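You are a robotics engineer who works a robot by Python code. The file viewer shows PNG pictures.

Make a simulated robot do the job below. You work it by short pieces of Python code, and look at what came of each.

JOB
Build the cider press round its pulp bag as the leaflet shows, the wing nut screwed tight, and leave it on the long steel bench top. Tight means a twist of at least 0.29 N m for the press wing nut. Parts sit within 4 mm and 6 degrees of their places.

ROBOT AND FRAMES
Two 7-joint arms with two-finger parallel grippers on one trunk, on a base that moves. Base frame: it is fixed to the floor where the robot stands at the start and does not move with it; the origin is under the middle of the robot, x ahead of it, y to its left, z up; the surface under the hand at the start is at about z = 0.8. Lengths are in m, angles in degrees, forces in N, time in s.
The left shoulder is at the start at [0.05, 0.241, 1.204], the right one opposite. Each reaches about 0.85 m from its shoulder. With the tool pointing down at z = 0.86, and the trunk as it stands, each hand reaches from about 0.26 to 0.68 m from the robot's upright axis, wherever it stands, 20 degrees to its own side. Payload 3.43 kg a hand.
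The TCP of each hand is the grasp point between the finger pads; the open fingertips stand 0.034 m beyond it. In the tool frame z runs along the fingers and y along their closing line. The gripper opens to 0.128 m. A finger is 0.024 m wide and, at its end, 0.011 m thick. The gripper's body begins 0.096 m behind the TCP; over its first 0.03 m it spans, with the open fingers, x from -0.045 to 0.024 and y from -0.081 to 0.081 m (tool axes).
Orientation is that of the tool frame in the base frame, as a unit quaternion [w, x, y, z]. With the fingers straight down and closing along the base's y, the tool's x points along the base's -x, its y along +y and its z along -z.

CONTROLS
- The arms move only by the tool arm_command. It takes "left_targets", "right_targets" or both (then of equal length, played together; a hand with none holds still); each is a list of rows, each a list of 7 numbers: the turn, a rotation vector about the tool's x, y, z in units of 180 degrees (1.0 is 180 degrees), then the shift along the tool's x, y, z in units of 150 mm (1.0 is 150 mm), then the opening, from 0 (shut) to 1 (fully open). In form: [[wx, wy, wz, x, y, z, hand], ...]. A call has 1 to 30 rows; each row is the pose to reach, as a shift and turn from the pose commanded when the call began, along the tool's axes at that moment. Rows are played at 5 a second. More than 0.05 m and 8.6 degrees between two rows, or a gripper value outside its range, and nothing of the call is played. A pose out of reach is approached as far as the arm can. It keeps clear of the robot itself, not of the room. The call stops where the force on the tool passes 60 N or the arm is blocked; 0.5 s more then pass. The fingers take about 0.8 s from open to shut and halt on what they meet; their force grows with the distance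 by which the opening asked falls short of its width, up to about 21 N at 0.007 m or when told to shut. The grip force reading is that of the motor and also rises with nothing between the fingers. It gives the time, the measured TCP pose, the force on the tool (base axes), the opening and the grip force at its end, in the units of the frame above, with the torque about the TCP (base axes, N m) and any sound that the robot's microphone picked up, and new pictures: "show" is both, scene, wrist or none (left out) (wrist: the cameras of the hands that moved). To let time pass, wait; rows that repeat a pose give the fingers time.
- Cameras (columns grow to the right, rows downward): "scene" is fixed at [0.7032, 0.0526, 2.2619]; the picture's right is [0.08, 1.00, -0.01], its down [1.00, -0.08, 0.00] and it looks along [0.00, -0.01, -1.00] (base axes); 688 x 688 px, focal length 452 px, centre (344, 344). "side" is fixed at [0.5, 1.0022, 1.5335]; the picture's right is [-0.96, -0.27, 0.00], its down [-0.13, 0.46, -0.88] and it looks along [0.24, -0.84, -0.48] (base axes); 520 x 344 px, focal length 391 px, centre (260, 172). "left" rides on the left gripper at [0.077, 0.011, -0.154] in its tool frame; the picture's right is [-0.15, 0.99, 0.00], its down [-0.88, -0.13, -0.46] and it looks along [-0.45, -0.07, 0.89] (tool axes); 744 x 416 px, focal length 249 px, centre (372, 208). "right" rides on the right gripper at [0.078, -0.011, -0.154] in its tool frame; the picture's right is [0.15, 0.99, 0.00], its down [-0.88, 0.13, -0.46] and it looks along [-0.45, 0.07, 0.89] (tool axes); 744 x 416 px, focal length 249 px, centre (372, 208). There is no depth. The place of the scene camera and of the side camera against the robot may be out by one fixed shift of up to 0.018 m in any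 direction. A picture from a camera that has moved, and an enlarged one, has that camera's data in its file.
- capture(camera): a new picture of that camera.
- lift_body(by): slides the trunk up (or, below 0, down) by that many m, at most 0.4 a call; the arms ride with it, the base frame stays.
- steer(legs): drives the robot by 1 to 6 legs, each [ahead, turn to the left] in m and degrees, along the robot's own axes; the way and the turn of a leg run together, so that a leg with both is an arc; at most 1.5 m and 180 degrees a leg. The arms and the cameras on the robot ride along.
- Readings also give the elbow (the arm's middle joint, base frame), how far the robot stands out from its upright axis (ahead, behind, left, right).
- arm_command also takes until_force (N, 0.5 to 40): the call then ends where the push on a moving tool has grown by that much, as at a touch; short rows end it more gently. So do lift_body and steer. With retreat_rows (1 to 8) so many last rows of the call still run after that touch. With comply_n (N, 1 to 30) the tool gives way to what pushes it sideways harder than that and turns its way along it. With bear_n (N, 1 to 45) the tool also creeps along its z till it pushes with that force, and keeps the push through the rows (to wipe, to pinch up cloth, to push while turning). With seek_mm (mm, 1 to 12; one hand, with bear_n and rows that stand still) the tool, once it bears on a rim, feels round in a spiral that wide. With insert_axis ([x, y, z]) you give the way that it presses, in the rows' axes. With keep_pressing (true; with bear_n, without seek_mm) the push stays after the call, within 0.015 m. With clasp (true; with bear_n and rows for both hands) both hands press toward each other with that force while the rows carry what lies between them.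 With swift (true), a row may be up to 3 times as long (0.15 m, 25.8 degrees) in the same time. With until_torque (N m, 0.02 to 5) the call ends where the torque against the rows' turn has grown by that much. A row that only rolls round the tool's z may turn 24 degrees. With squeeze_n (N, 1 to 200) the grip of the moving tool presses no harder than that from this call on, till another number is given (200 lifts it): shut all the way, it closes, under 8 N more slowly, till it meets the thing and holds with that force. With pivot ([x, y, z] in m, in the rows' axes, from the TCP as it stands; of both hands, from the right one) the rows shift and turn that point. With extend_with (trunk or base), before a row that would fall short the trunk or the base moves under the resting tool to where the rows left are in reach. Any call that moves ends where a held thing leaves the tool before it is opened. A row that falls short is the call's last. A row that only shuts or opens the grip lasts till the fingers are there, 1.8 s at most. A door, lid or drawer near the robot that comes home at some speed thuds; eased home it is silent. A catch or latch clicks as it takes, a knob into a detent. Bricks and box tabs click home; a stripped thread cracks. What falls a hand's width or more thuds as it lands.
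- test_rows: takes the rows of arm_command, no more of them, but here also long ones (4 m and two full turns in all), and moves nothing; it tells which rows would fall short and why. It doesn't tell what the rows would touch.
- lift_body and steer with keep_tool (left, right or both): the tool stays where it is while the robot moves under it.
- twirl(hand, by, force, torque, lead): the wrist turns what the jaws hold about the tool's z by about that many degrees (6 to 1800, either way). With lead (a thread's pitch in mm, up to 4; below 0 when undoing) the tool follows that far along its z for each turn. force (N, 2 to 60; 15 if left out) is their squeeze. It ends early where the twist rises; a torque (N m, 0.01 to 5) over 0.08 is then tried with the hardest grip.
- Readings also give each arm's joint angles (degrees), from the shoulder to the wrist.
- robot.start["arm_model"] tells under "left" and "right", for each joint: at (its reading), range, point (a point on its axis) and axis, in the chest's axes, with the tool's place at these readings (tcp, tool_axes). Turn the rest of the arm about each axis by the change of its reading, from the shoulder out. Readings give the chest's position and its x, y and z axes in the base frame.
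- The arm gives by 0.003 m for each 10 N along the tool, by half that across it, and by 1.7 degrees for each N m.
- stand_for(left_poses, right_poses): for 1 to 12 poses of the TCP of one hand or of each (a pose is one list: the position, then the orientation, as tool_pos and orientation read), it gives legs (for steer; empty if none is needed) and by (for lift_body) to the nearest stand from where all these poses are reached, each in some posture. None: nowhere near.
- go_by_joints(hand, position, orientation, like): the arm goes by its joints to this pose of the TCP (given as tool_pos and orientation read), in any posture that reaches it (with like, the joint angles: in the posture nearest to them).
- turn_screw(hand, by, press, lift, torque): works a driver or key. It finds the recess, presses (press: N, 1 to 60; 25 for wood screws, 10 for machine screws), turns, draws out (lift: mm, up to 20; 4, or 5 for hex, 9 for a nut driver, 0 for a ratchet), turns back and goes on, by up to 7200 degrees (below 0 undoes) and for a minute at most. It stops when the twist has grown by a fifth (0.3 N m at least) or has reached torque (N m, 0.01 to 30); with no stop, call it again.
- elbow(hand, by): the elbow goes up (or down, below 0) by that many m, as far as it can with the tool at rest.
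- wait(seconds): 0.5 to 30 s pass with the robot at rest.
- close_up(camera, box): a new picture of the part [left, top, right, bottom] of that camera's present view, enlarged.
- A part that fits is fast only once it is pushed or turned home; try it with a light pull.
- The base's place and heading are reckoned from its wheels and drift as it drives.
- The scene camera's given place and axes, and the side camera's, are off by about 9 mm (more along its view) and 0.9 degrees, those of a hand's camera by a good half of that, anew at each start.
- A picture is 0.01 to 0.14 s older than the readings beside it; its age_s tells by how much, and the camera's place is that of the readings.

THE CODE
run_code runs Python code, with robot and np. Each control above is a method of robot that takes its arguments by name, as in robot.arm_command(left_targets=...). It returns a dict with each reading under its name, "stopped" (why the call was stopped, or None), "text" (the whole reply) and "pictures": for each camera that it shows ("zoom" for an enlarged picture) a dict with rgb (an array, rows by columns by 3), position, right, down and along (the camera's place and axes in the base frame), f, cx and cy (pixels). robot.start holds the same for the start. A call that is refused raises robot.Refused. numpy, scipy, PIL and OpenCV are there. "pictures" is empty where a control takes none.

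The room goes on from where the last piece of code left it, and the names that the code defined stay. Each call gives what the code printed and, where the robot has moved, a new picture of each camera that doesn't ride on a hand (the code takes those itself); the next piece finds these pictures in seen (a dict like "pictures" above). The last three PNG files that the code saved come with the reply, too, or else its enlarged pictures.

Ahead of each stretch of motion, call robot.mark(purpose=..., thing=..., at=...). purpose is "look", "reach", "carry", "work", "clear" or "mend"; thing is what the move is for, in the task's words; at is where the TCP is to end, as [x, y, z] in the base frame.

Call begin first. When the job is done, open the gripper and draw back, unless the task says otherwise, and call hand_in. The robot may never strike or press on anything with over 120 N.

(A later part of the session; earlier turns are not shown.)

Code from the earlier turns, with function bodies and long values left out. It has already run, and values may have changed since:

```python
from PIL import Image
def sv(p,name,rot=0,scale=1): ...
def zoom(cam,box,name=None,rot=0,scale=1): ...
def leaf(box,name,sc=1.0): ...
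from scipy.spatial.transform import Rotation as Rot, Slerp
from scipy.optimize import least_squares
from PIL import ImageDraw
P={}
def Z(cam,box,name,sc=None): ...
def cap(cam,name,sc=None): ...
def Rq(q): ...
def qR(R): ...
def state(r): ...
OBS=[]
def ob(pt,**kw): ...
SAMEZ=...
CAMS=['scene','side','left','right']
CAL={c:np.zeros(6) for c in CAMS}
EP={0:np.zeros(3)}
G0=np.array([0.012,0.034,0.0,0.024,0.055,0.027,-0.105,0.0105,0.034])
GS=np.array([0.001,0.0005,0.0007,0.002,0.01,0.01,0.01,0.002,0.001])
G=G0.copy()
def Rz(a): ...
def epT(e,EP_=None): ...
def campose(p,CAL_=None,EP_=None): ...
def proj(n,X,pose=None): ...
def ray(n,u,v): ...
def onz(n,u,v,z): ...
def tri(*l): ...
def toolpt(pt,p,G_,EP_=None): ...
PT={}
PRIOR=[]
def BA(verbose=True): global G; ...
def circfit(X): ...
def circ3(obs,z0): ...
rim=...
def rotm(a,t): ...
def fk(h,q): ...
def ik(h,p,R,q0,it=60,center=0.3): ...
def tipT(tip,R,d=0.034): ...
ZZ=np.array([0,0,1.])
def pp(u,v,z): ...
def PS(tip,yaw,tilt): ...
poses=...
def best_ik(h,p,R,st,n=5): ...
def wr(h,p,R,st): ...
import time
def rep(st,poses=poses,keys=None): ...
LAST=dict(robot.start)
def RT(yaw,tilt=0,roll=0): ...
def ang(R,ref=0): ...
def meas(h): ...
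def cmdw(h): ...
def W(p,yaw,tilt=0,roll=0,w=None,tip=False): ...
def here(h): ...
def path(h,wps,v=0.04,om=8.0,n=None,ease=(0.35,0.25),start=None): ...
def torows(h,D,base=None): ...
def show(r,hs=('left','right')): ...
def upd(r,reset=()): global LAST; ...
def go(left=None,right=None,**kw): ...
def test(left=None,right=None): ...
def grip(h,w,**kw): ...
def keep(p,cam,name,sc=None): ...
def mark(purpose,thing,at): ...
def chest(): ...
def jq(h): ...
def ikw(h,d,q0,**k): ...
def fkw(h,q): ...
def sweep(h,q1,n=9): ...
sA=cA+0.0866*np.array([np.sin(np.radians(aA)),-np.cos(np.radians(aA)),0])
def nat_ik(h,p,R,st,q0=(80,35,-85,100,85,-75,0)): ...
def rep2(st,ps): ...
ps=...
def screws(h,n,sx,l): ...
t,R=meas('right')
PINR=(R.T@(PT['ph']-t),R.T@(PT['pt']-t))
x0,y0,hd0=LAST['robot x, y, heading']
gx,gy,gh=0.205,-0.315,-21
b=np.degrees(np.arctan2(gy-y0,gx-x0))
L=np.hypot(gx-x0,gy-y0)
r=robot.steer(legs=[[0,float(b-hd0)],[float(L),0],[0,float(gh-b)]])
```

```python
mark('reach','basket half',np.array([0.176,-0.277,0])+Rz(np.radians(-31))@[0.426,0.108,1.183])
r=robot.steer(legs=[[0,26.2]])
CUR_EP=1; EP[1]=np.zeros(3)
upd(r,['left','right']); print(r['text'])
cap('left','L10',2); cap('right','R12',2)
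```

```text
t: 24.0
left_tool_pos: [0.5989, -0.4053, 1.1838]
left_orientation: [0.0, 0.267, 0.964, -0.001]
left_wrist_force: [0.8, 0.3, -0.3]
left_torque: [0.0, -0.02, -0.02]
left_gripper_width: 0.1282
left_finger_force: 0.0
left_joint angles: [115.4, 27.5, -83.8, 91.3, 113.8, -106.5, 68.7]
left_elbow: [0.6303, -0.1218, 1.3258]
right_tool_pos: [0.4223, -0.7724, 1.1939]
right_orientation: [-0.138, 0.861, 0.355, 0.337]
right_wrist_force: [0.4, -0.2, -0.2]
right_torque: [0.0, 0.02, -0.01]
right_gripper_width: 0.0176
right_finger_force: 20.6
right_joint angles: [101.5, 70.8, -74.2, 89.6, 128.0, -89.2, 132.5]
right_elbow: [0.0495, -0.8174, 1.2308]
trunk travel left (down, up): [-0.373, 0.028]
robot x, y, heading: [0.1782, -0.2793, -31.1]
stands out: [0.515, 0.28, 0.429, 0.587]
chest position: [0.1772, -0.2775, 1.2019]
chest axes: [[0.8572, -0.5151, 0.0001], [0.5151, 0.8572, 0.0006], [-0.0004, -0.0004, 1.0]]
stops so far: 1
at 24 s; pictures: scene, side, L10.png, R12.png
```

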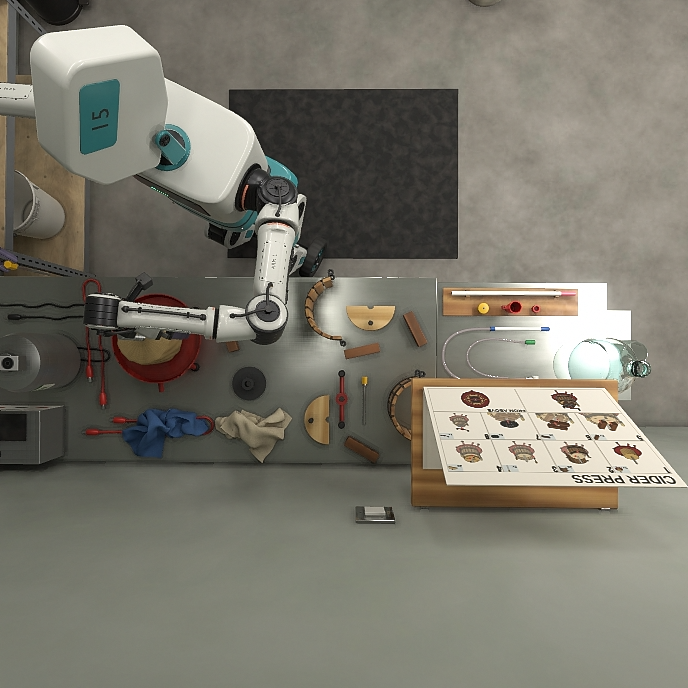

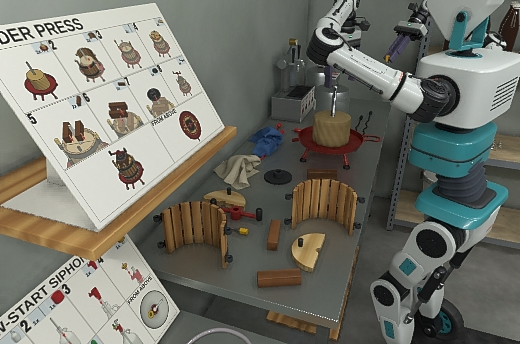

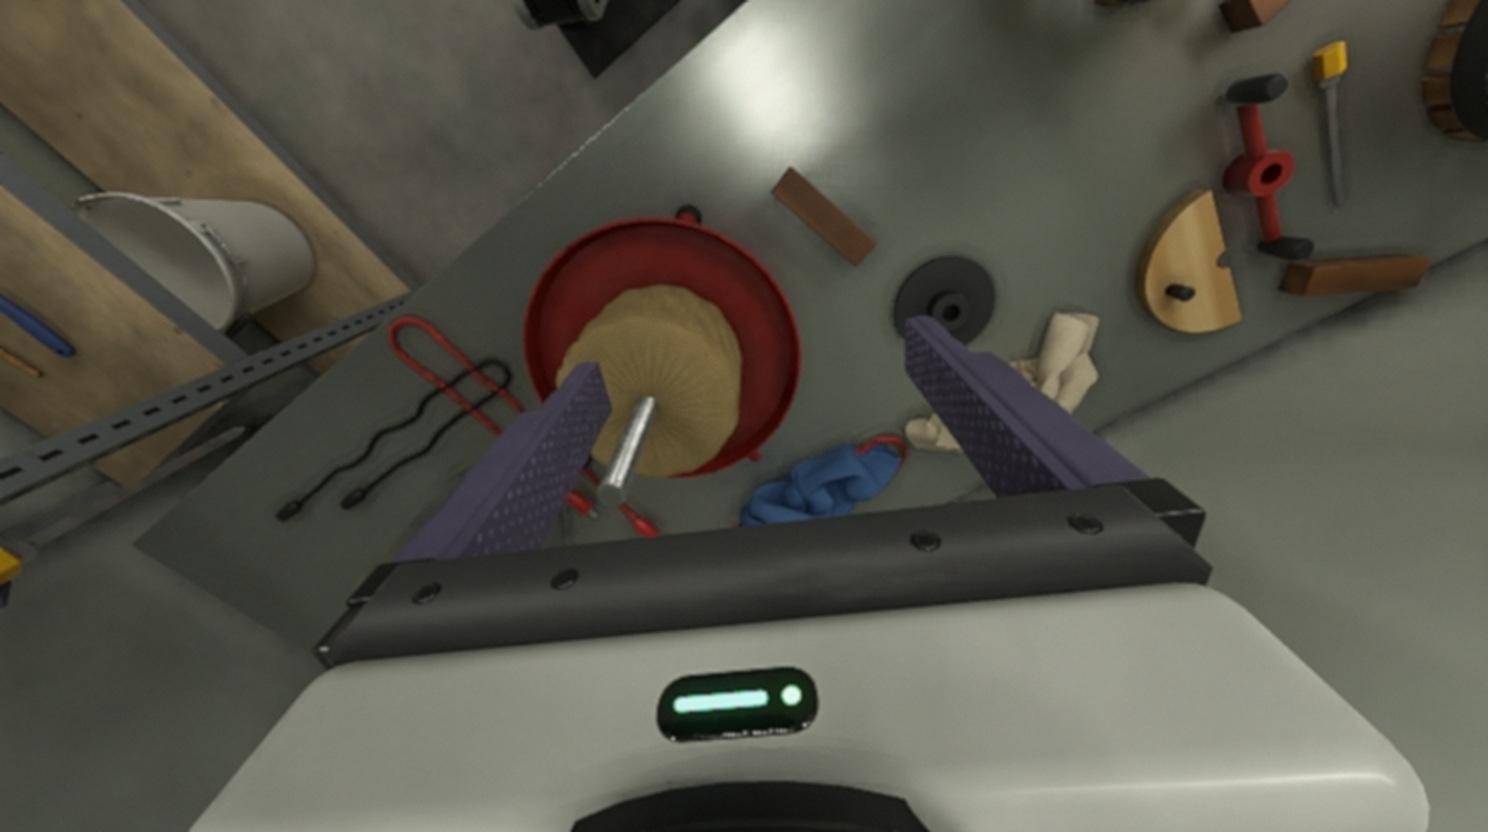

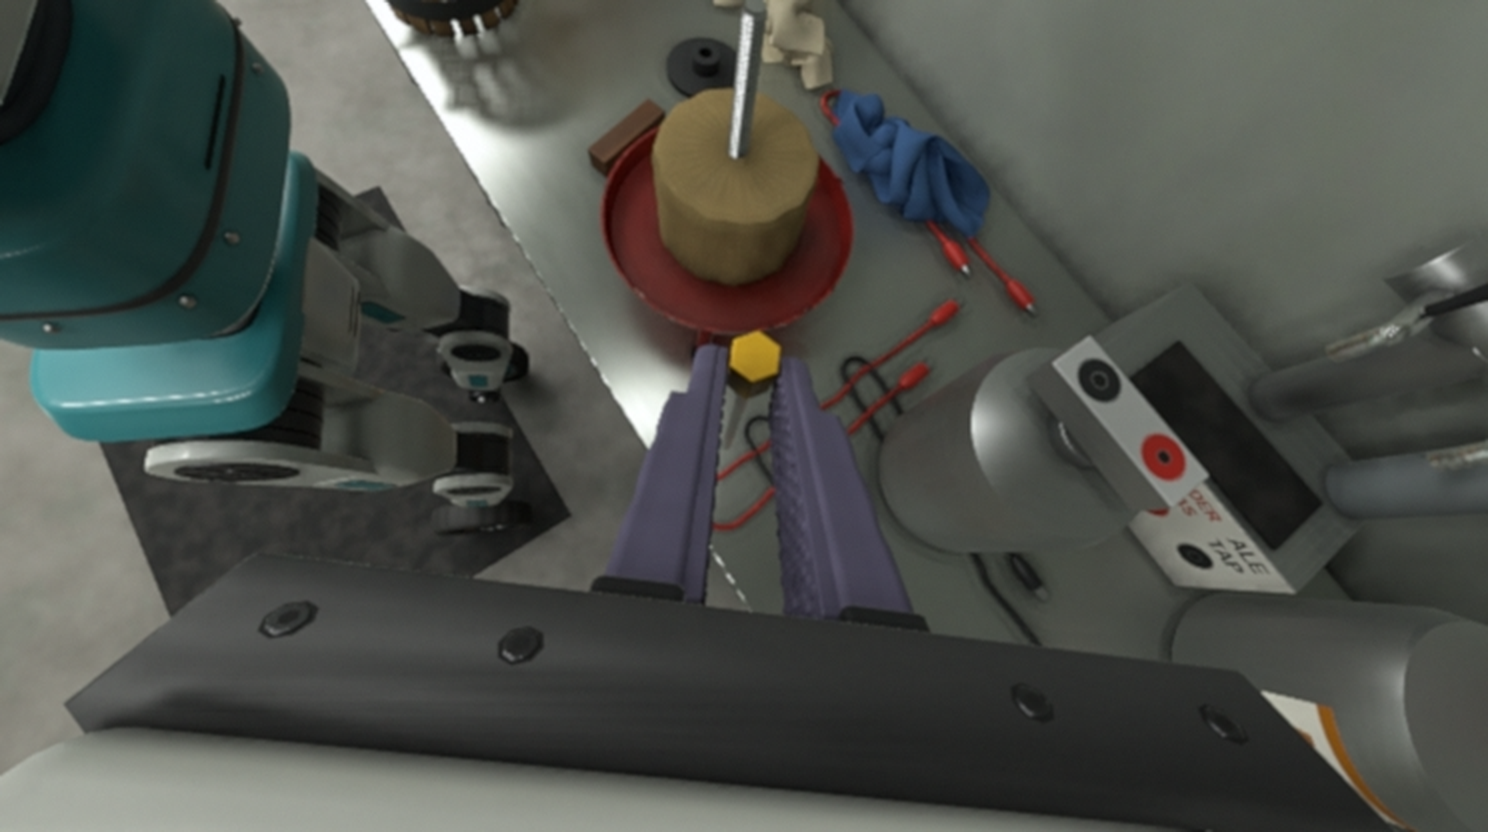

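```python
Z('left',[260,70,520,260],'L11'); Z('left',[560,0,744,175],'L12'); Z('right',[280,0,440,175],'R13')
```

```text
at 24 s; pictures: L11.png, L12.png, R13.png
```

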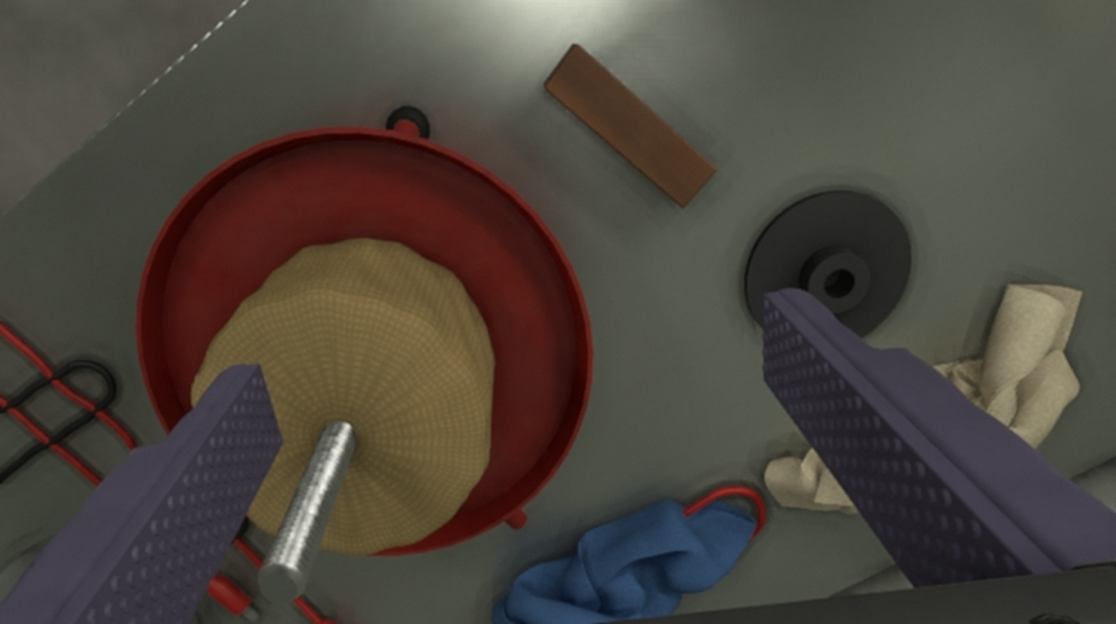

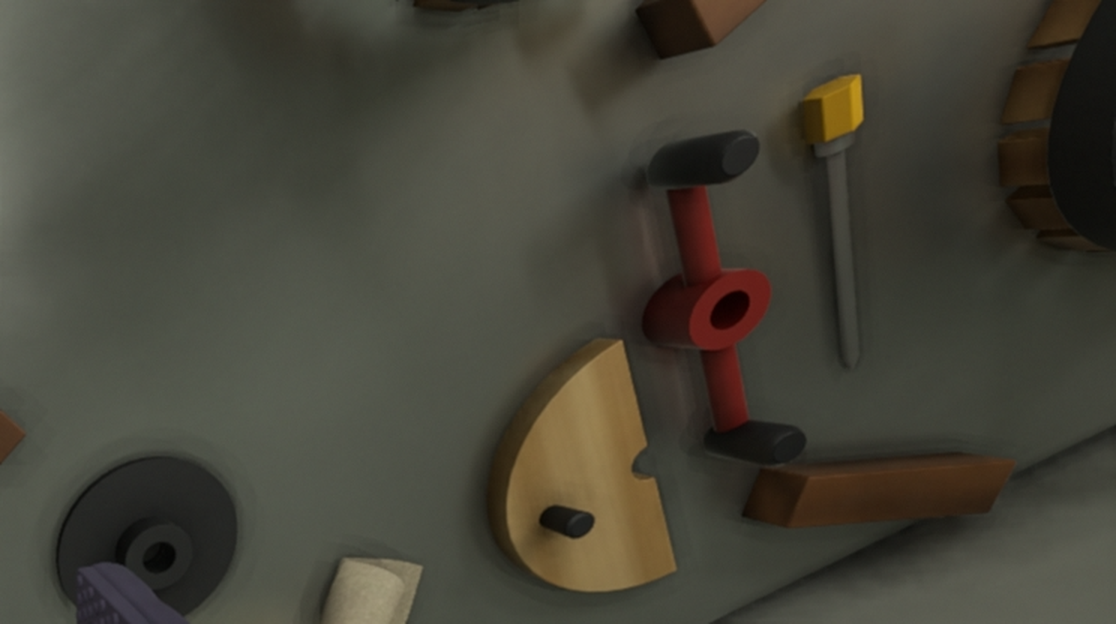

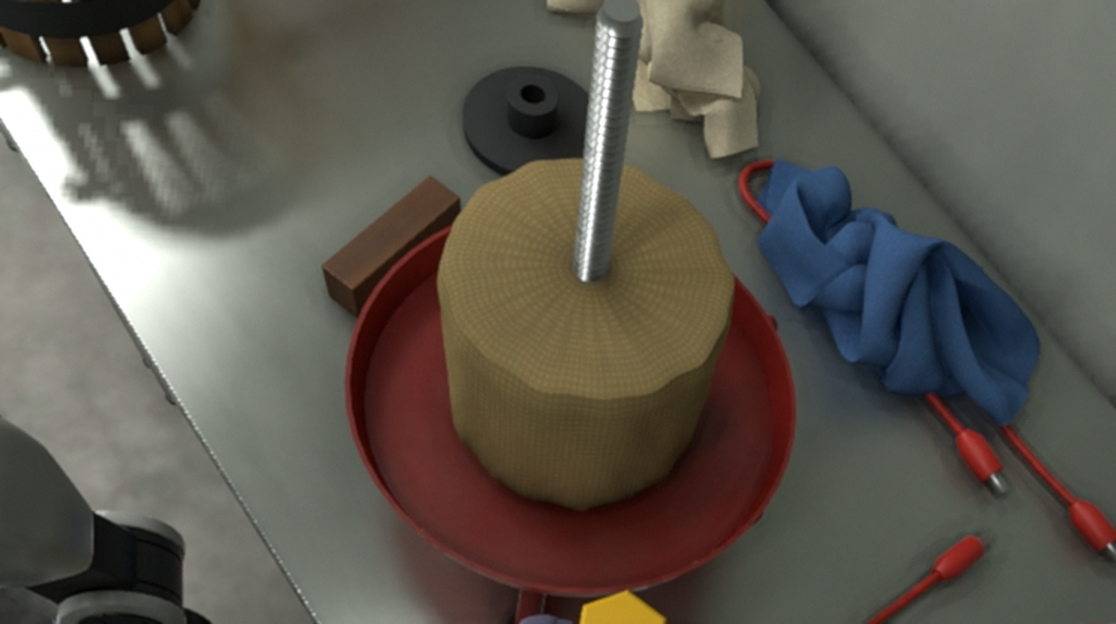

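```python
def obs(n,**kw):
    for k,uv in kw.items(): OBS.append((n,k,uv[0],uv[1]))
obs('L11',b1a=(545,89),b1b=(577,45),b1c=(717,171),b1d=(684,208),disc=(839,283),spin=(281,583),foot1=(408,125))
obs('L12',nut=(730,310),nutn=(741,154),nutf=(792,444),knob2=(580,524),lid2n=(622,340),lid2f=(677,569),b4a=(806,477),b4d=(788,528),b4b=(1016,462),b4c=(990,513),p2t=(851,368),b2d=(716,43))
obs('R13',disc=(532,94),b1b=(323,266),b1a=(351,290),b1c=(431,176),b1d=(460,197),spin=(620,11))
ob('spinb',s4=(378,517),L11=(340,436),R13=(591,268),d6=(476,612),L4=(527,172))
OBS[:]=[o for o in OBS if (o[0],o[1])!=('d2','spin')]; ob('spin',d6=(525,66))
s=BA()
for k in ['spin','spinb','foot1','foot2','A2n1','A2f1','Bn1','b2b0','b1a']: print(k,PT[k])
rim2=rim+[('L11',137,325),('L11',593,355),('L11',345,126),('R13',346,385),('R13',796,400),('R13',570,594),('d5',94,232),('d5',853,275)]
print('rim',circ3(rim2,0.886))
print('floor',circ3([('s4',530,154),('s4',530,897),('s4',780,255),('L11',164,320),('L11',350,146),('L11',577,370),('R13',365,400),('R13',772,400),('d5',820,300),('d5',120,255),('d5',750,232)],0.866))
print('bagtop',circ3([('s4',410,277),('s4',155,480),('s4',616,480),('s4',380,752),('R13',438,280),('R13',733,285),('R13',590,397),('R13',560,160),('L11',340,290),('L11',489,440),('L11',192,400),('L11',360,554)],0.975))
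```

```text
cost 102.55095808344876 n 231 rms 1.260223314347453
  big ('R6', ('right', 'pad', 1, 1), 722, 244) [-4.6 -2.9]
  big ('R10', 'b3a', 277, 241) [ 5.9 -0.2]
  big ('L11', 'spin', 281, 583) [-0.4  5.7]
  big ('L11', 'foot1', 408, 125) [0.1 4.8]
  big ('R13', 'b1b', 323, 266) [-5.  -2.3]
  big ('R13', 'b1c', 431, 176) [-3.4 -2.9]
  big ('d6', 'spinb', 476, 612) [-0.9 -5.2]
  big ('L4', 'spinb', 527, 172) [ 0.5 -6.8]
scene [ -6.  -10.7   4.6] [ 0.48 -0.34 -0.46]
side [10.3  0.8 -0.7] [ 0.38 -0.05  0.  ]
left [ -4.9   3.2 -11.5] [-0.71 -0.06 -0.28]
right [-1.5 -1.3 12.6] [ 0.27  0.08 -0.84]
G [  11.4   32.4    0.4   23.3   53.2   29.2 -105.6    9.    33.6]
{0: array([0., 0., 0.]), 1: array([-0.0006,  0.0052, -0.009 ])}
spin [ 0.6198 -0.5393  1.1025]
spinb [ 0.6199 -0.5397  0.9788]
foot1 [ 0.5372 -0.4407  0.8028]
foot2 [ 0.7183 -0.4555  0.8028]
A2n1 [0.4688 0.0077 0.9358]
A2f1 [0.6799 0.028  0.9239]
Bn1 [0.7859 0.2516 0.938 ]
b2b0 [0.6848 0.137  0.8011]
b1a [ 0.5712 -0.3602  0.8291]
rim (array([ 0.6202, -0.5399,  0.8861,  0.137 ]), np.float64(0.0014482190126927086))
floor (array([ 0.6209, -0.5393,  0.8701,  0.1276]), np.float64(0.0014408164606208584))
bagtop (array([ 0.6194, -0.539 ,  0.9746,  0.0749]), np.float64(0.0018722050460316109))
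at 24 s; pictures: none, as the robot has not moved
```

```python
C=np.array([0.6199,-0.5396,0]); dfoot=PT['foot2']-PT['foot1']; YP=np.degrees(np.arctan2(dfoot[1],dfoot[0])); print(YP)
U=Rz(np.radians(YP))[:,0]; V=Rz(np.radians(YP))[:,1]
upd(LAST,['left','right'])
def ex(a): return Rz(np.radians(a))[:,0]
cA=(PT['A2n1']+PT['A2f1'])/2; d=PT['A2f1']-PT['A2n1']; aA=np.degrees(np.arctan2(d[1],d[0])); print(cA,aA)
yA=aA-180; gA=cA+0.088*ex(aA-90)+0.003*ex(yA); gA[2]=0.917
zA=RT(yA,15)[:,2]
DA1=path('left',[W([0.615,-0.25,1.11],-95,5,w=0.045,tip=True),W(gA-0.10*zA,yA+6,15,w=0.04,tip=True),W(gA-0.04*zA,yA,15,tip=True)])
DA2=path('left',[W(gA,yA,15,tip=True)],start=DA1[-1],v=0.025)
yP=YP-90
def atA(u,v,dz,dy=0): return W(pp(u,v,0.984+dz)+0.088*ex(YP+dy)+0.003*ex(yP+dy),yP+dy,15,w=0,tip=True)
st=DA2[-1].copy(); st[6]=0
DA3=path('left',[W(gA+[0,-0.005,0.06],yA,15,w=0,tip=True),atA(0.02,0.33,0.085,-35),atA(0.045,0.13,0.125,0),atA(0.025,0.0,0.125)],start=st,v=0.035)
DA4=path('left',[atA(0.025,0,0.003),atA(0,0,0.002)],start=DA3[-1])
print(len(DA1),len(DA2),len(DA3),len(DA4))
def test(left=None,right=None):
    a={}
    for h,D in(('left',left),('right',right)):
        if D is not None:
            D=np.array(D)
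            if len(D)>30: D=D[np.linspace(0,len(D)-1,30).round().astype(int)]
            a[h+'_targets']=torows(h,D)
    print(robot.test_rows(**a)['text'])
test(left=np.r_[DA1,DA2,DA3,DA4])
def simq(h,D,q=None,every=4):
    q=jq(h) if q is None else q
    for i,d in enumerate(D):
        q,e,_=ikw(h,d,q,it=20,center=0.15)
        if i%every==0 or i==len(D)-1: print(i,np.round(d[:3],3),np.round(np.degrees(q)).astype(int),round(e,3),np.round(fkw(h,q)[2][3],2))
    return q
q=simq('left',np.r_[DA1,DA2,DA3,DA4])
```

```text
-4.659350775094977
[0.5743 0.0179 0.9298] 5.4896491830594725
22 4 21 6
every row is in reach
0 [ 0.596 -0.399  1.183] [ 121   29  -91   93  118 -102   64] 0.0 [ 0.62 -0.11  1.35]
4 [ 0.608 -0.328  1.169] [ 124   43  -94  106  118 -100   33] 0.0 [ 0.62 -0.03  1.33]
8 [ 0.615 -0.253  1.146] [ 122   61  -92  117  116 -101   -2] 0.0 [0.6  0.05 1.29]
12 [ 0.615 -0.17   1.122] [ 116   79  -86  122  117 -105  -43] 0.0 [0.56 0.13 1.24]
16 [ 0.615 -0.088  1.086] [  98   93  -75  119  116 -110  -88] 0.0 [0.51 0.17 1.21]
20 [ 0.601 -0.067  0.998] [  69   99  -67  124  108  -97 -115] 0.0 [0.48 0.18 1.22]
24 [ 0.59  -0.069  0.955] [  53  100  -60  127  104  -87 -117] 0.0 [0.48 0.18 1.23]
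28 [ 0.59  -0.077  1.019] [  46  101  -41  126  113  -96 -114] 0.0 [0.48 0.18 1.25]
32 [ 0.674 -0.166  1.072] [  81   74  -61  106  109 -110  -85] 0.0 [0.58 0.1  1.2 ]
36 [ 0.742 -0.277  1.106] [105  56 -88  86 111 -98 -61] 0.0 [0.63 0.02 1.25]
40 [ 0.762 -0.389  1.14 ] [108  38 -89  73 107 -93 -28] 0.0 [ 0.64 -0.07  1.28]
44 [ 0.743 -0.518  1.142] [105  15 -85  50 103 -92 -25] 0.0 [ 0.62 -0.2   1.28]
48 [ 0.733 -0.543  1.1  ] [100  12 -84  51  99 -89 -23] 0.0 [ 0.62 -0.21  1.26]
52 [ 0.708 -0.541  1.019] [ 91  17 -84  65  92 -82 -15] 0.0 [ 0.64 -0.19  1.21]
at 24 s; pictures: scene, side
```

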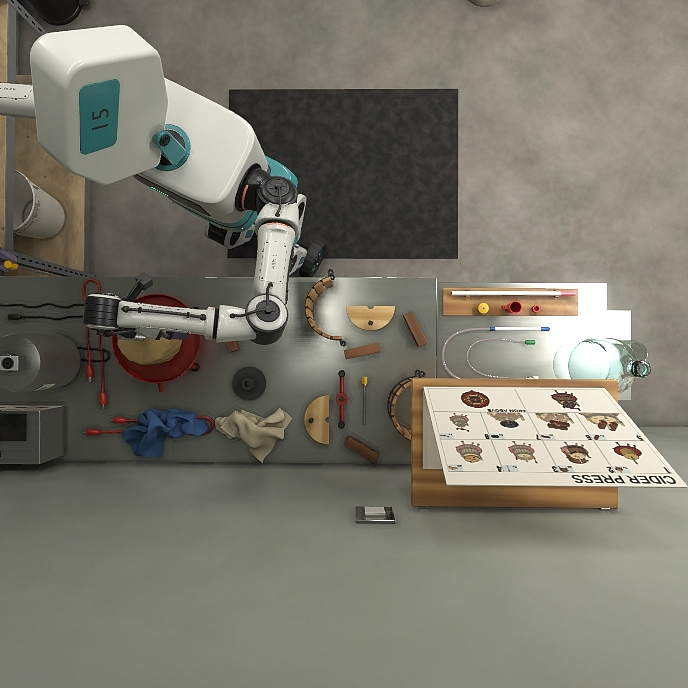

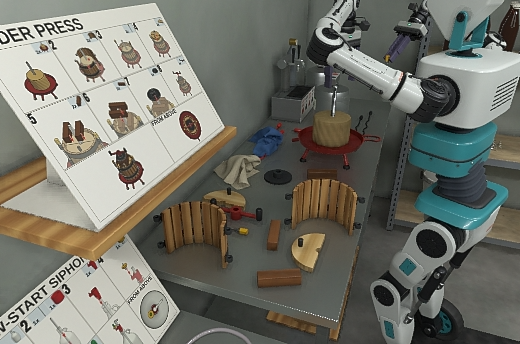

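```python
mark('reach','basket half',DA2[-1])
r=go(left=DA1)
cap('left','L13',1.5); Z('left',[270,110,490,270],'L14')
def over(n,lines=(),pts=(),out=None,col=(0,255,0)):
    im=Image.fromarray(P[n]['rgb']); dr=ImageDraw.Draw(im)
    for L in lines:
        uv=proj(n,np.array(L)); dr.line([tuple(x) for x in uv],fill=col,width=1)
    for X in pts:
        u,v=proj(n,X); dr.line([(u-6,v),(u+6,v)],fill=(255,0,255)); dr.line([(u,v-6),(u,v+6)],fill=(255,0,255))
    im.save((out or n)+'.png')
def circ(c,r,n=40): a=np.linspace(0,2*np.pi,n); return np.array(c)+r*np.c_[np.cos(a),np.sin(a),0*a]
def half(c,a,zb):
    # a: direction from the high-lug end to the low-lug end; zb: height of the foot
    L=[]; c=np.array([c[0],c[1],0])
    for k in range(9):
        e=ex(a-10-20*k); t=ex(a+80-20*k)
        L.append([c+(0.0866+i*0.0042)*e+j*0.0119*t+ZZ*(zb+0.139) for i,j in[(1,1),(1,-1),(-1,-1),(-1,1),(1,1)]])
    for s,zs in((-1,(0.1345,0.0447)),(1,(0.123,0.0328))):
        for z in zs: L.append(circ(c+s*0.106*ex(a)+ZZ*(zb+z),0.0093))
    return L
over('L14',half(cA,aA,0.801)); over('L13',half(cA,aA,0.801))
```

```text
t 28.8 stopped None
  left tcp [ 0.5978 -0.0671  0.9878] ang [-174.3   15.1   -0.1] F [0.2, 0.9, 0.4] T [-0.02, 0.0, 0.0] w 0.0402 gf 0.2 q [87.7, 98.2, -84.5, 125.0, 105.7, -98.9, -114.5]
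   ["left joints allow a turn about the tool's z of: [50.0, -280.0]", 'stops so far: 1']
at 29 s; pictures: scene, side, L14.png, L13.png
```

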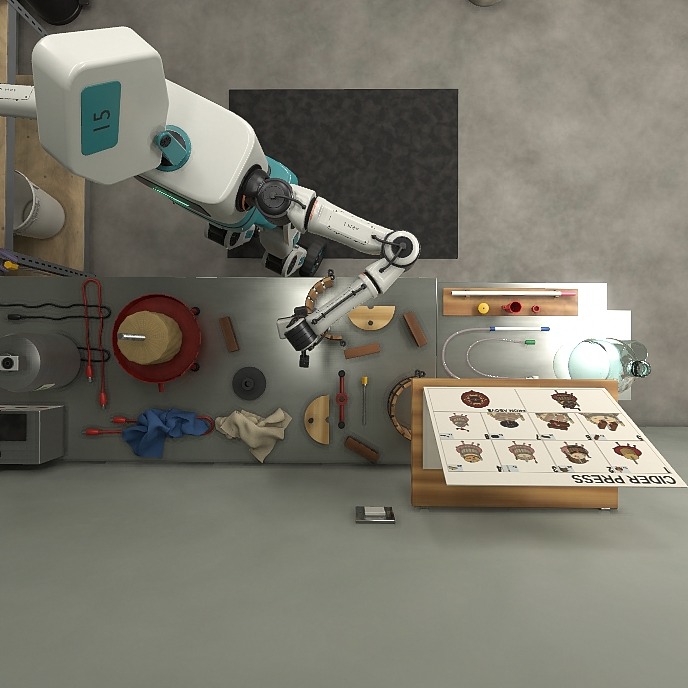

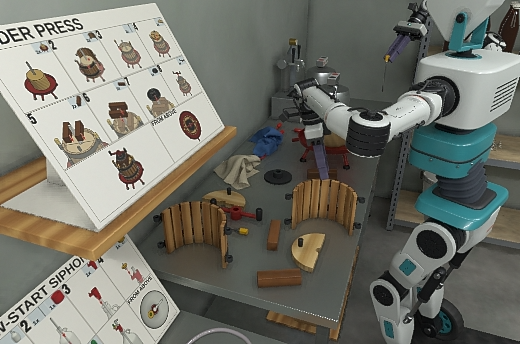

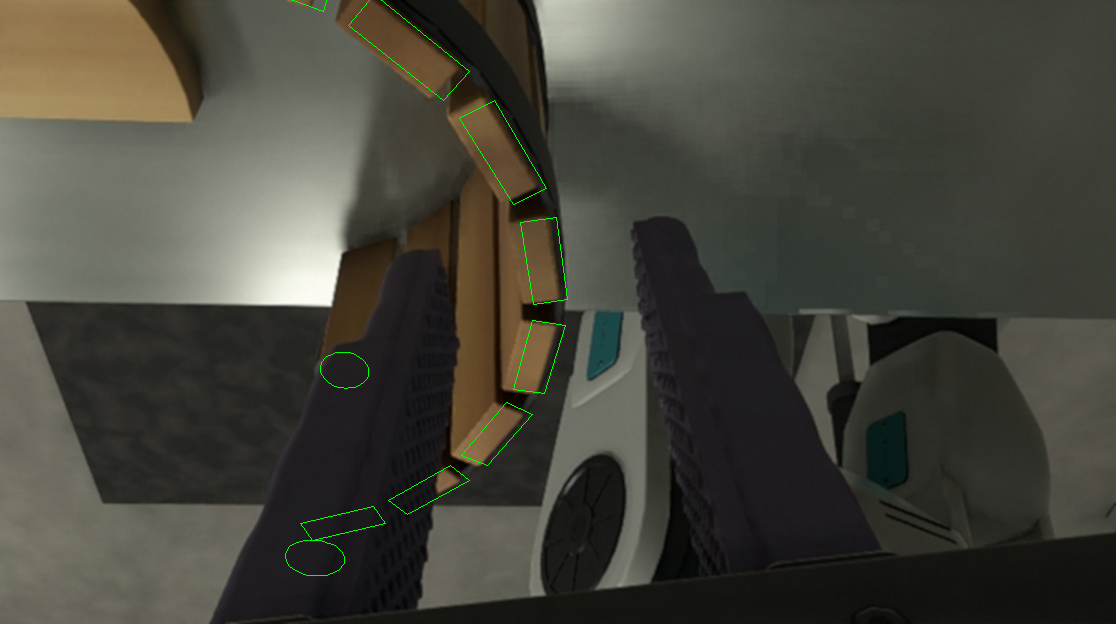

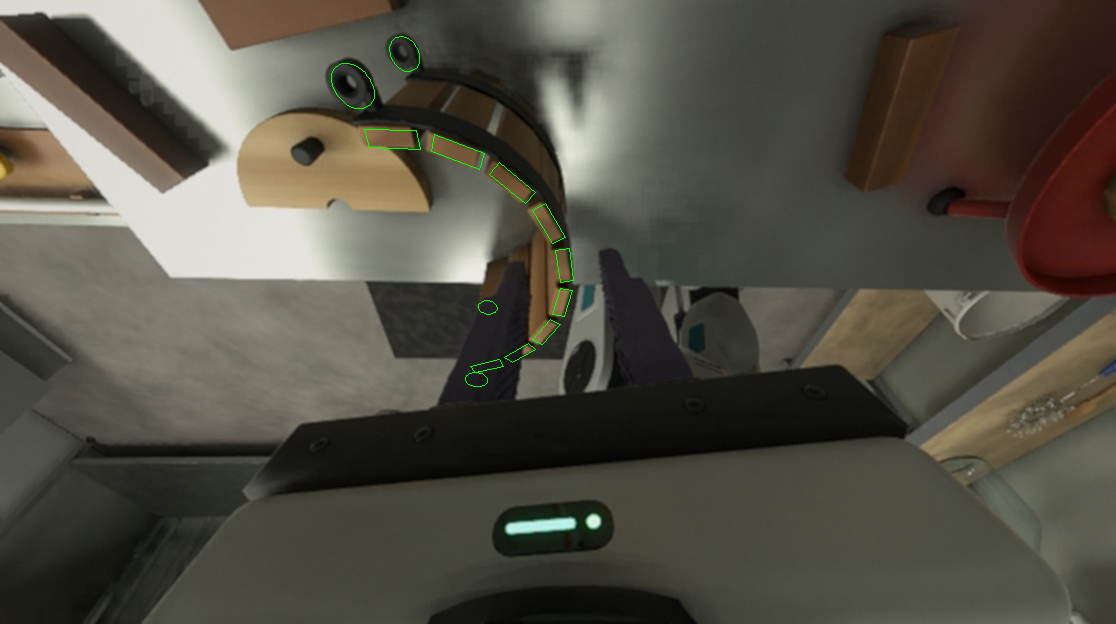

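```python
Z('left',[130,0,330,150],'L15'); Z('left',[530,0,744,160],'L16')
```

```text
at 29 s; pictures: L15.png, L16.png
```

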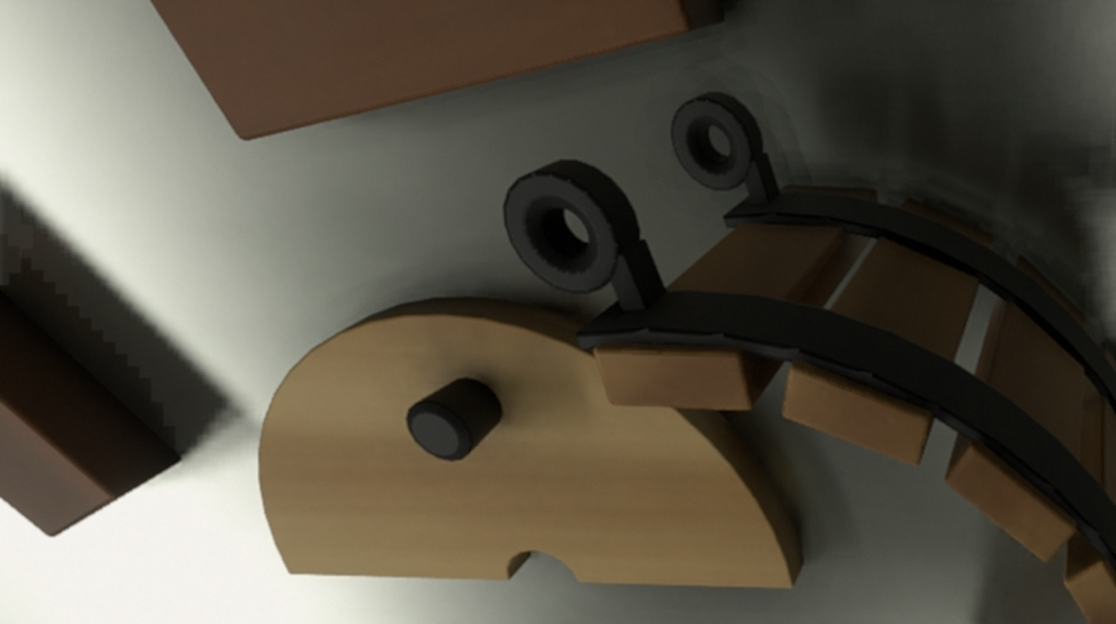

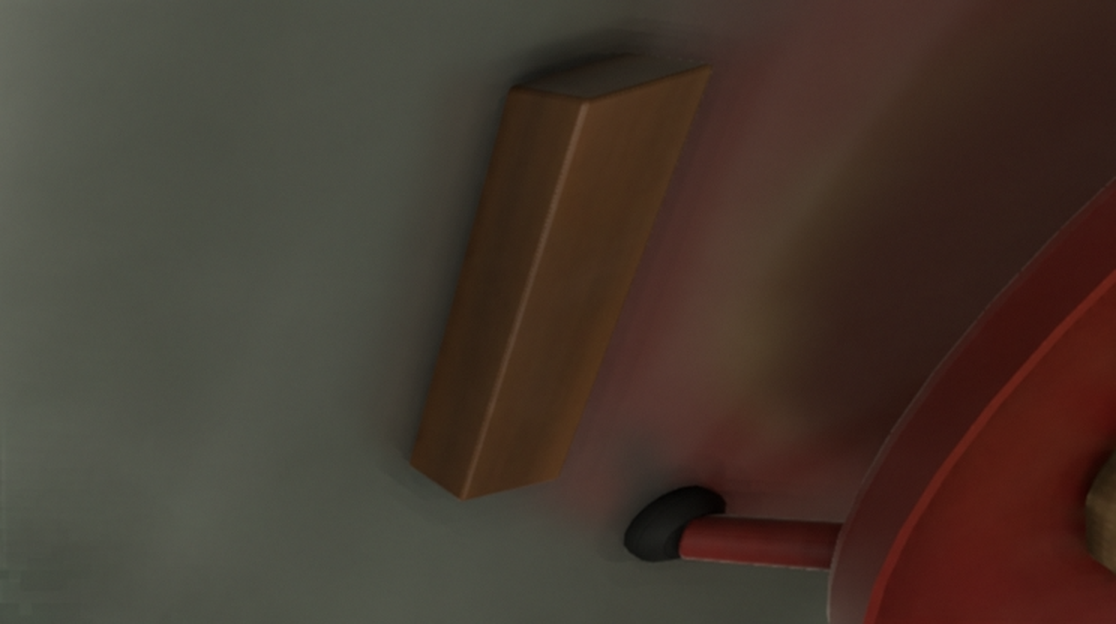

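```python
obs('L15',A2f1=(559,232),lid1b=(289,573),lid1a=(792,587),lid1nb=(508,579),lid1na=(579,582),knob1=(434,434),b2b=(243,140),b3a=(112,499),b3b=(50,537))
obs('L16',b1c=(585,102),b1d=(712,66),b1b=(464,499),b1a=(558,478))
ob(('left','pad',1,-1),L14=(439,251)); ob(('left','pad',1,1),L14=(632,222))
OBS[:]=[o for o in OBS if (o[0],o[1]) not in [('L4','spinb'),('d6','spinb'),('L11','foot1'),('R10','b3a')]]
EP={0:np.zeros(6),1:np.r_[EP[1],0,0,0]}
PIV=np.array([0.6,-0.3,0.9])
def epT(e,EP_=None):
    v=(EP_ or EP)[e]; Rt=Rot.from_rotvec([v[4],v[5],0]).as_matrix(); R=Rt@Rz(v[2])
    return R,Rt@(np.array([v[0],v[1],v[3]])-PIV)+PIV
from scipy.sparse import lil_matrix
def BA(verbose=True):
    global G
    names=sorted({o[1] for o in OBS if isinstance(o[1],str)})
    for k in names:
        if k not in PT: PT[k]=tri(*[(o[0],o[2],o[3]) for o in OBS if o[1]==k])
    eps=[e for e in EP if e!=0]
    x0=np.concatenate([CAL[c] for c in CAMS]+[G]+[EP[e] for e in eps]+[PT[k] for k in names])
    pics=sorted({o[0] for o in OBS}); by={n:[i for i,o in enumerate(OBS) if o[0]==n] for n in pics}; UV=np.array([o[2:] for o in OBS],float)
    def un(x):
        C_={c:x[6*i:6*i+6] for i,c in enumerate(CAMS)}; g=x[24:33]; E={0:np.zeros(6)}
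        for i,e in enumerate(eps): E[e]=x[33+6*i:39+6*i]
        o=33+6*len(eps); return C_,g,E,{k:x[o+3*i:o+3*i+3] for i,k in enumerate(names)}
    def res(x,raw=False):
        C_,g,E,X=un(x); e=np.zeros((len(OBS),2)); sg=np.zeros(len(OBS))
        for n in pics:
            ps=campose(P[n],C_,E); Y=np.array([X[OBS[i][1]] if isinstance(OBS[i][1],str) else toolpt(OBS[i][1],P[n],g,E) for i in by[n]])
            e[by[n]]=proj(n,Y,ps)-UV[by[n]]; sg[by[n]]=np.hypot(1.5,P[n]['f']*(0.0003 if P[n]['cam'] in('left','right') else 0.0002)/np.linalg.norm(Y-ps[0],axis=1))
        if raw: return e
        r=[(e/sg[:,None]).ravel()]
        for c in CAMS: r.append(C_[c]/(np.array([.013,.013,.025,.012,.012,.012]) if c in('scene','side') else np.array([.005,.005,.015,.008,.008,.008])))
        r.append((g-G0)/GS)
        for k in eps: r.append(E[k]/[.03,.03,.03,.002,.003,.003])
        for grp in SAMEZ:
            z=np.array([X[k][2] for k in grp if k in X]); r.append((z-z.mean())/0.0003)
        for k,i,val,s_ in PRIOR: r.append([(X[k][i]-val)/s_])
        return np.concatenate(r)
    s=least_squares(res,x0,loss='soft_l1',x_scale=0.01,max_nfev=25)
    C_,G,E,X=un(s.x); CAL.update(C_); EP.update(E); PT.update(X)
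    if verbose:
        rr=res(s.x,True); print('cost',round(s.cost,1),'n',len(OBS),'rms',np.sqrt(np.mean(np.square(rr))).round(2))
        for o,e in zip(OBS,rr):
            if np.linalg.norm(e)>4.5: print('  big',o,np.round(e,1))
        for c in CAMS: print(c,np.round(CAL[c][:3]*1000,1),np.round(np.degrees(CAL[c][3:]),2))
        print('G',np.round(G*1000,1)); print({e:np.round(EP[e],4) for e in EP})
    return s
t0=time.time(); s=BA(); print(time.time()-t0)
for k in ['spin','spinb','A2n1','A2f1','Bn1','b2b0','b1a']: print(k,PT[k])
cA=(PT['A2n1']+PT['A2f1'])/2; d=PT['A2f1']-PT['A2n1']; aA=np.degrees(np.arctan2(d[1],d[0])); print(cA,aA,meas('left')[0])
over('L14',half(cA,aA,PT['b2b0'][2]))
```

```text
cost 110.3 n 242 rms 1.29
  big ('L2', ('left', 'pad', 1, -1), 148, 291) [-5.6  0.3]
  big ('L2', ('left', 'pad', -1, -1), 184, 412) [-5.2 -0.6]
  big ('L0', ('left', 'so', 1, -1), 427, 593) [-4.2  1.9]
  big ('R6', ('right', 'pad', 1, 1), 722, 244) [-4.  -2.2]
  big ('L11', 'spin', 281, 583) [-0.1  5.1]
  big ('R13', 'b1b', 323, 266) [-4.5 -3.5]
  big ('R13', 'b1c', 431, 176) [-3.6 -3.9]
  big ('L15', 'knob1', 434, 434) [ 4.8 -0.6]
  big ('L14', ('left', 'pad', 1, -1), 439, 251) [ 2.7 -5.4]
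scene [ -6.6 -10.5   4.1] [ 0.48 -0.31 -0.44]
side [ 9.8 -0.5 -0.9] [ 0.31 -0.03  0.05]
left [ -4.6   3.1 -11.6] [-0.74 -0.05 -0.21]
right [-1.5 -1.2 12.4] [ 0.28  0.08 -0.82]
G [  11.4   32.2    0.5   23.3   53.3   29.2 -105.7    8.9   33.9]
{0: array([0., 0., 0., 0., 0., 0.]), 1: array([-0.0019,  0.0031, -0.0066, -0.0006, -0.0012, -0.0014])}
16.383644342422485
spin [ 0.6196 -0.5396  1.1019]
spinb [ 0.62   -0.54    0.9781]
A2n1 [0.4689 0.008  0.9356]
A2f1 [0.6802 0.0289 0.9245]
Bn1 [0.7862 0.2517 0.9381]
b2b0 [0.6851 0.1373 0.8011]
b1a [ 0.571  -0.3606  0.8292]
[0.5745 0.0185 0.93  ] 5.666206709032967 [ 0.5965 -0.0678  0.9869]
at 29 s; pictures: L14.png
```

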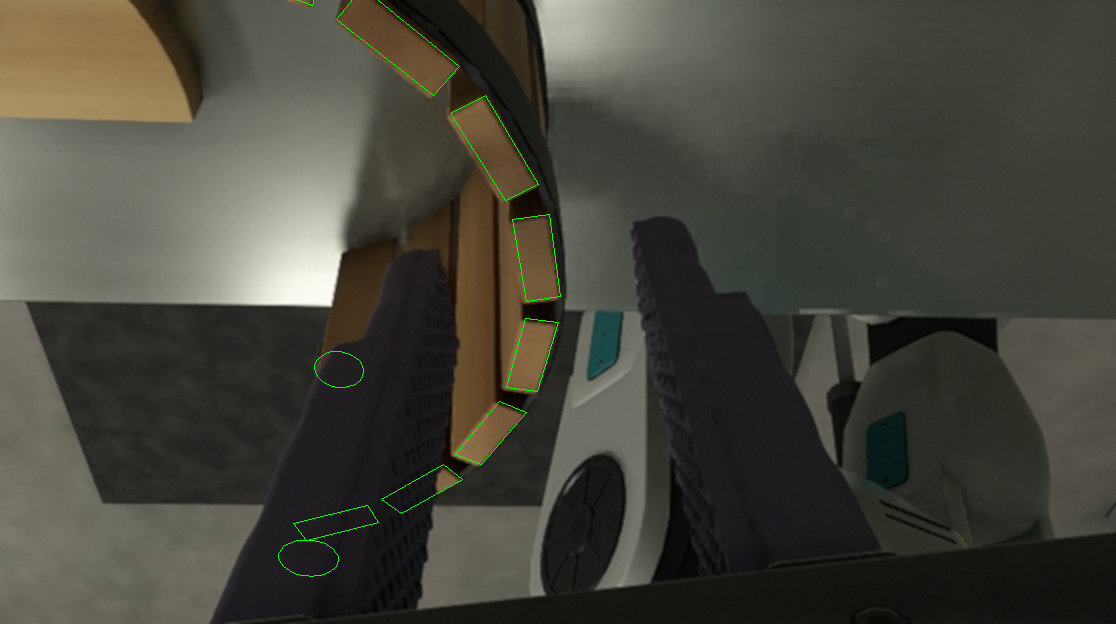

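```python
C=np.array([0.6198,-0.5398,0])
yA=aA-180; gA=cA+0.088*ex(aA-90)+0.003*ex(yA); gA[2]=0.9165
r=go(left=path('left',[W(gA,yA,15,w=0.034,tip=True)],v=0.025))
r=grip('left',0)
Z('left',[150,10,500,280],'L17'); over('L17',half(cA,aA,0.801))
```

```text
t 29.9 stopped None
  left tcp [ 0.588  -0.0698  0.9481] ang [-174.1   15.1   -0.2] F [0.0, 0.6, -1.0] T [0.03, -0.01, -0.02] w 0.0341 gf 0.0 q [83.3, 98.9, -88.6, 126.6, 101.3, -91.8, -115.3]
   ["left joints allow a turn about the tool's z of: [50.0, -280.0]", 'stops so far: 1']
t 30.7 stopped None
  left tcp [ 0.588  -0.0697  0.9482] ang [-174.1   15.1   -0.1] F [0.9, 0.7, 1.1] T [-0.03, -0.03, 0.0] w 0.013 gf 21.2 q [83.3, 99.0, -88.6, 126.6, 101.3, -91.7, -115.4]
   ["left joints allow a turn about the tool's z of: [50.0, -280.0]", 'stops so far: 1']
at 31 s; pictures: scene, side, L17.png
```

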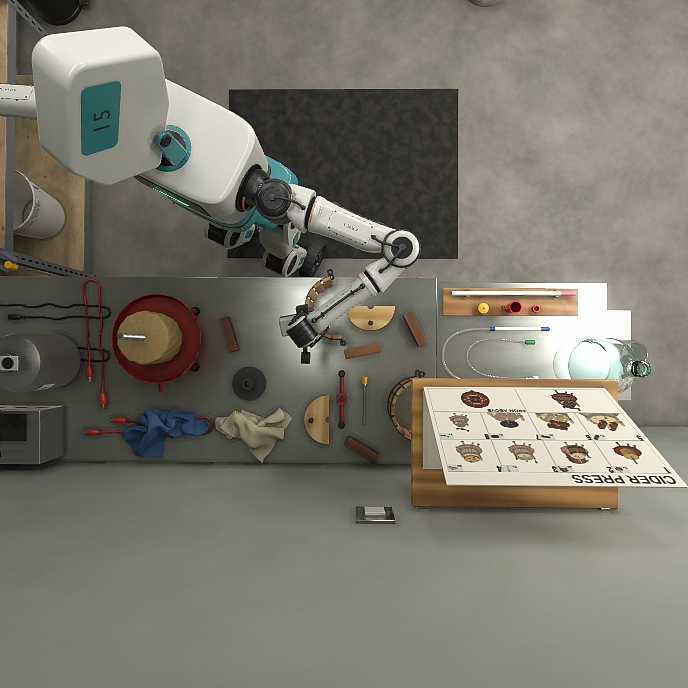

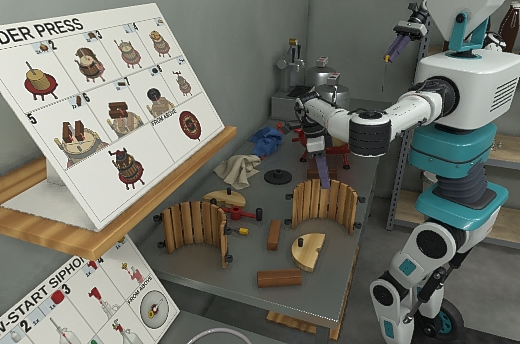

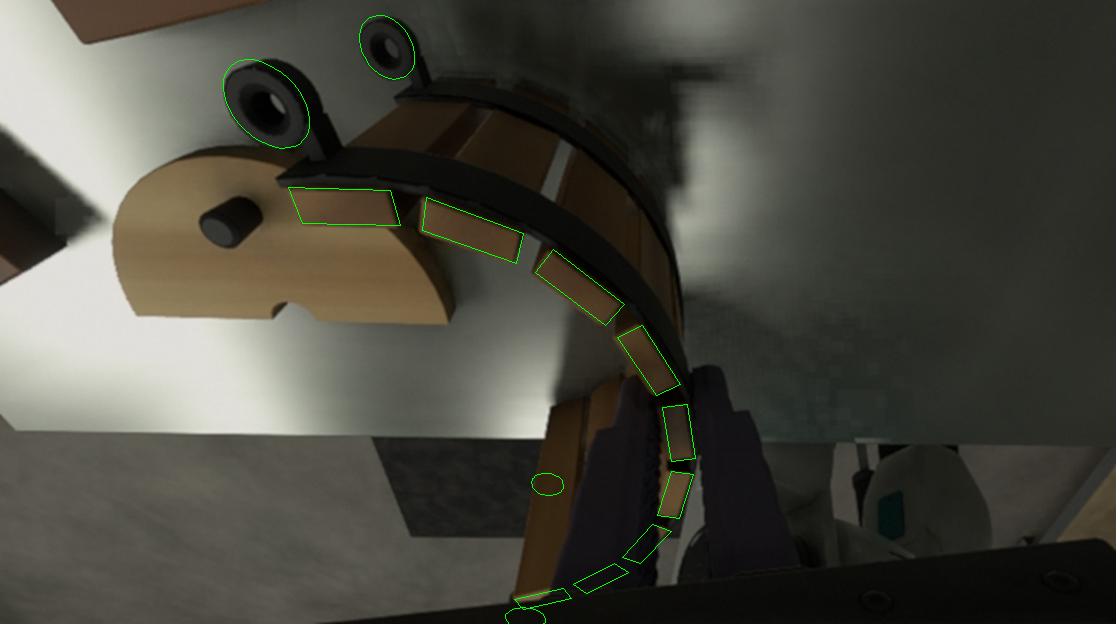

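```python
def relpose(h,c,Ro):
    t,R=meas(h); return R.T@(np.array(c)-t),R.T@Ro
def objpose(h,rel):
    t,R=meas(h); return t+R@rel[0],R@rel[1]
def toolfor(rel,c,Ro,ref,w=None):
    R=Ro@rel[1].T; t=np.array(c)-R@rel[0]; a=ang(R,ref); return W(t,*a,w=w)
def Rd(a): return Rz(np.radians(a))
relA=relpose('left',[cA[0],cA[1],0.801],Rd(aA))
aAP=YP+90
def atA(u,v,z,dy=0): return toolfor(relA,pp(u,v,z),Rd(aAP+dy),-110,w=0)
mark('carry','basket half',atA(0,0,0.868))
D=path('left',[toolfor(relA,[cA[0],cA[1]-0.003,0.85],Rd(aA),-170,w=0),toolfor(relA,[cA[0]+0.03,cA[1]-0.06,0.915],Rd(aA+12),-170,w=0)],v=0.035)
r=go(left=D)
def half2(c,Ro):
    return [np.array(L)@Ro.T+c for L in half([0,0],0,0)]
Z('left',[150,10,500,280],'L18'); over('L18',half2(*objpose('left',relA)))
Z('side',[260,130,380,230],'d14'); over('d14',half2(*objpose('left',relA)))
```

```text
t 32.5 stopped None
  left tcp [ 0.6363 -0.1257  1.0619] ang [-161.9   15.3   -0.1] F [0.0, 0.3, -3.6] T [-0.14, -0.05, 0.03] w 0.0131 gf 20.8 q [90.8, 84.3, -73.2, 114.3, 113.4, -107.9, -94.8]
   ["left joints allow a turn about the tool's z of: [70.0, -260.0]", 'stops so far: 1']
at 32 s; pictures: scene, side, L18.png, d14.png
```

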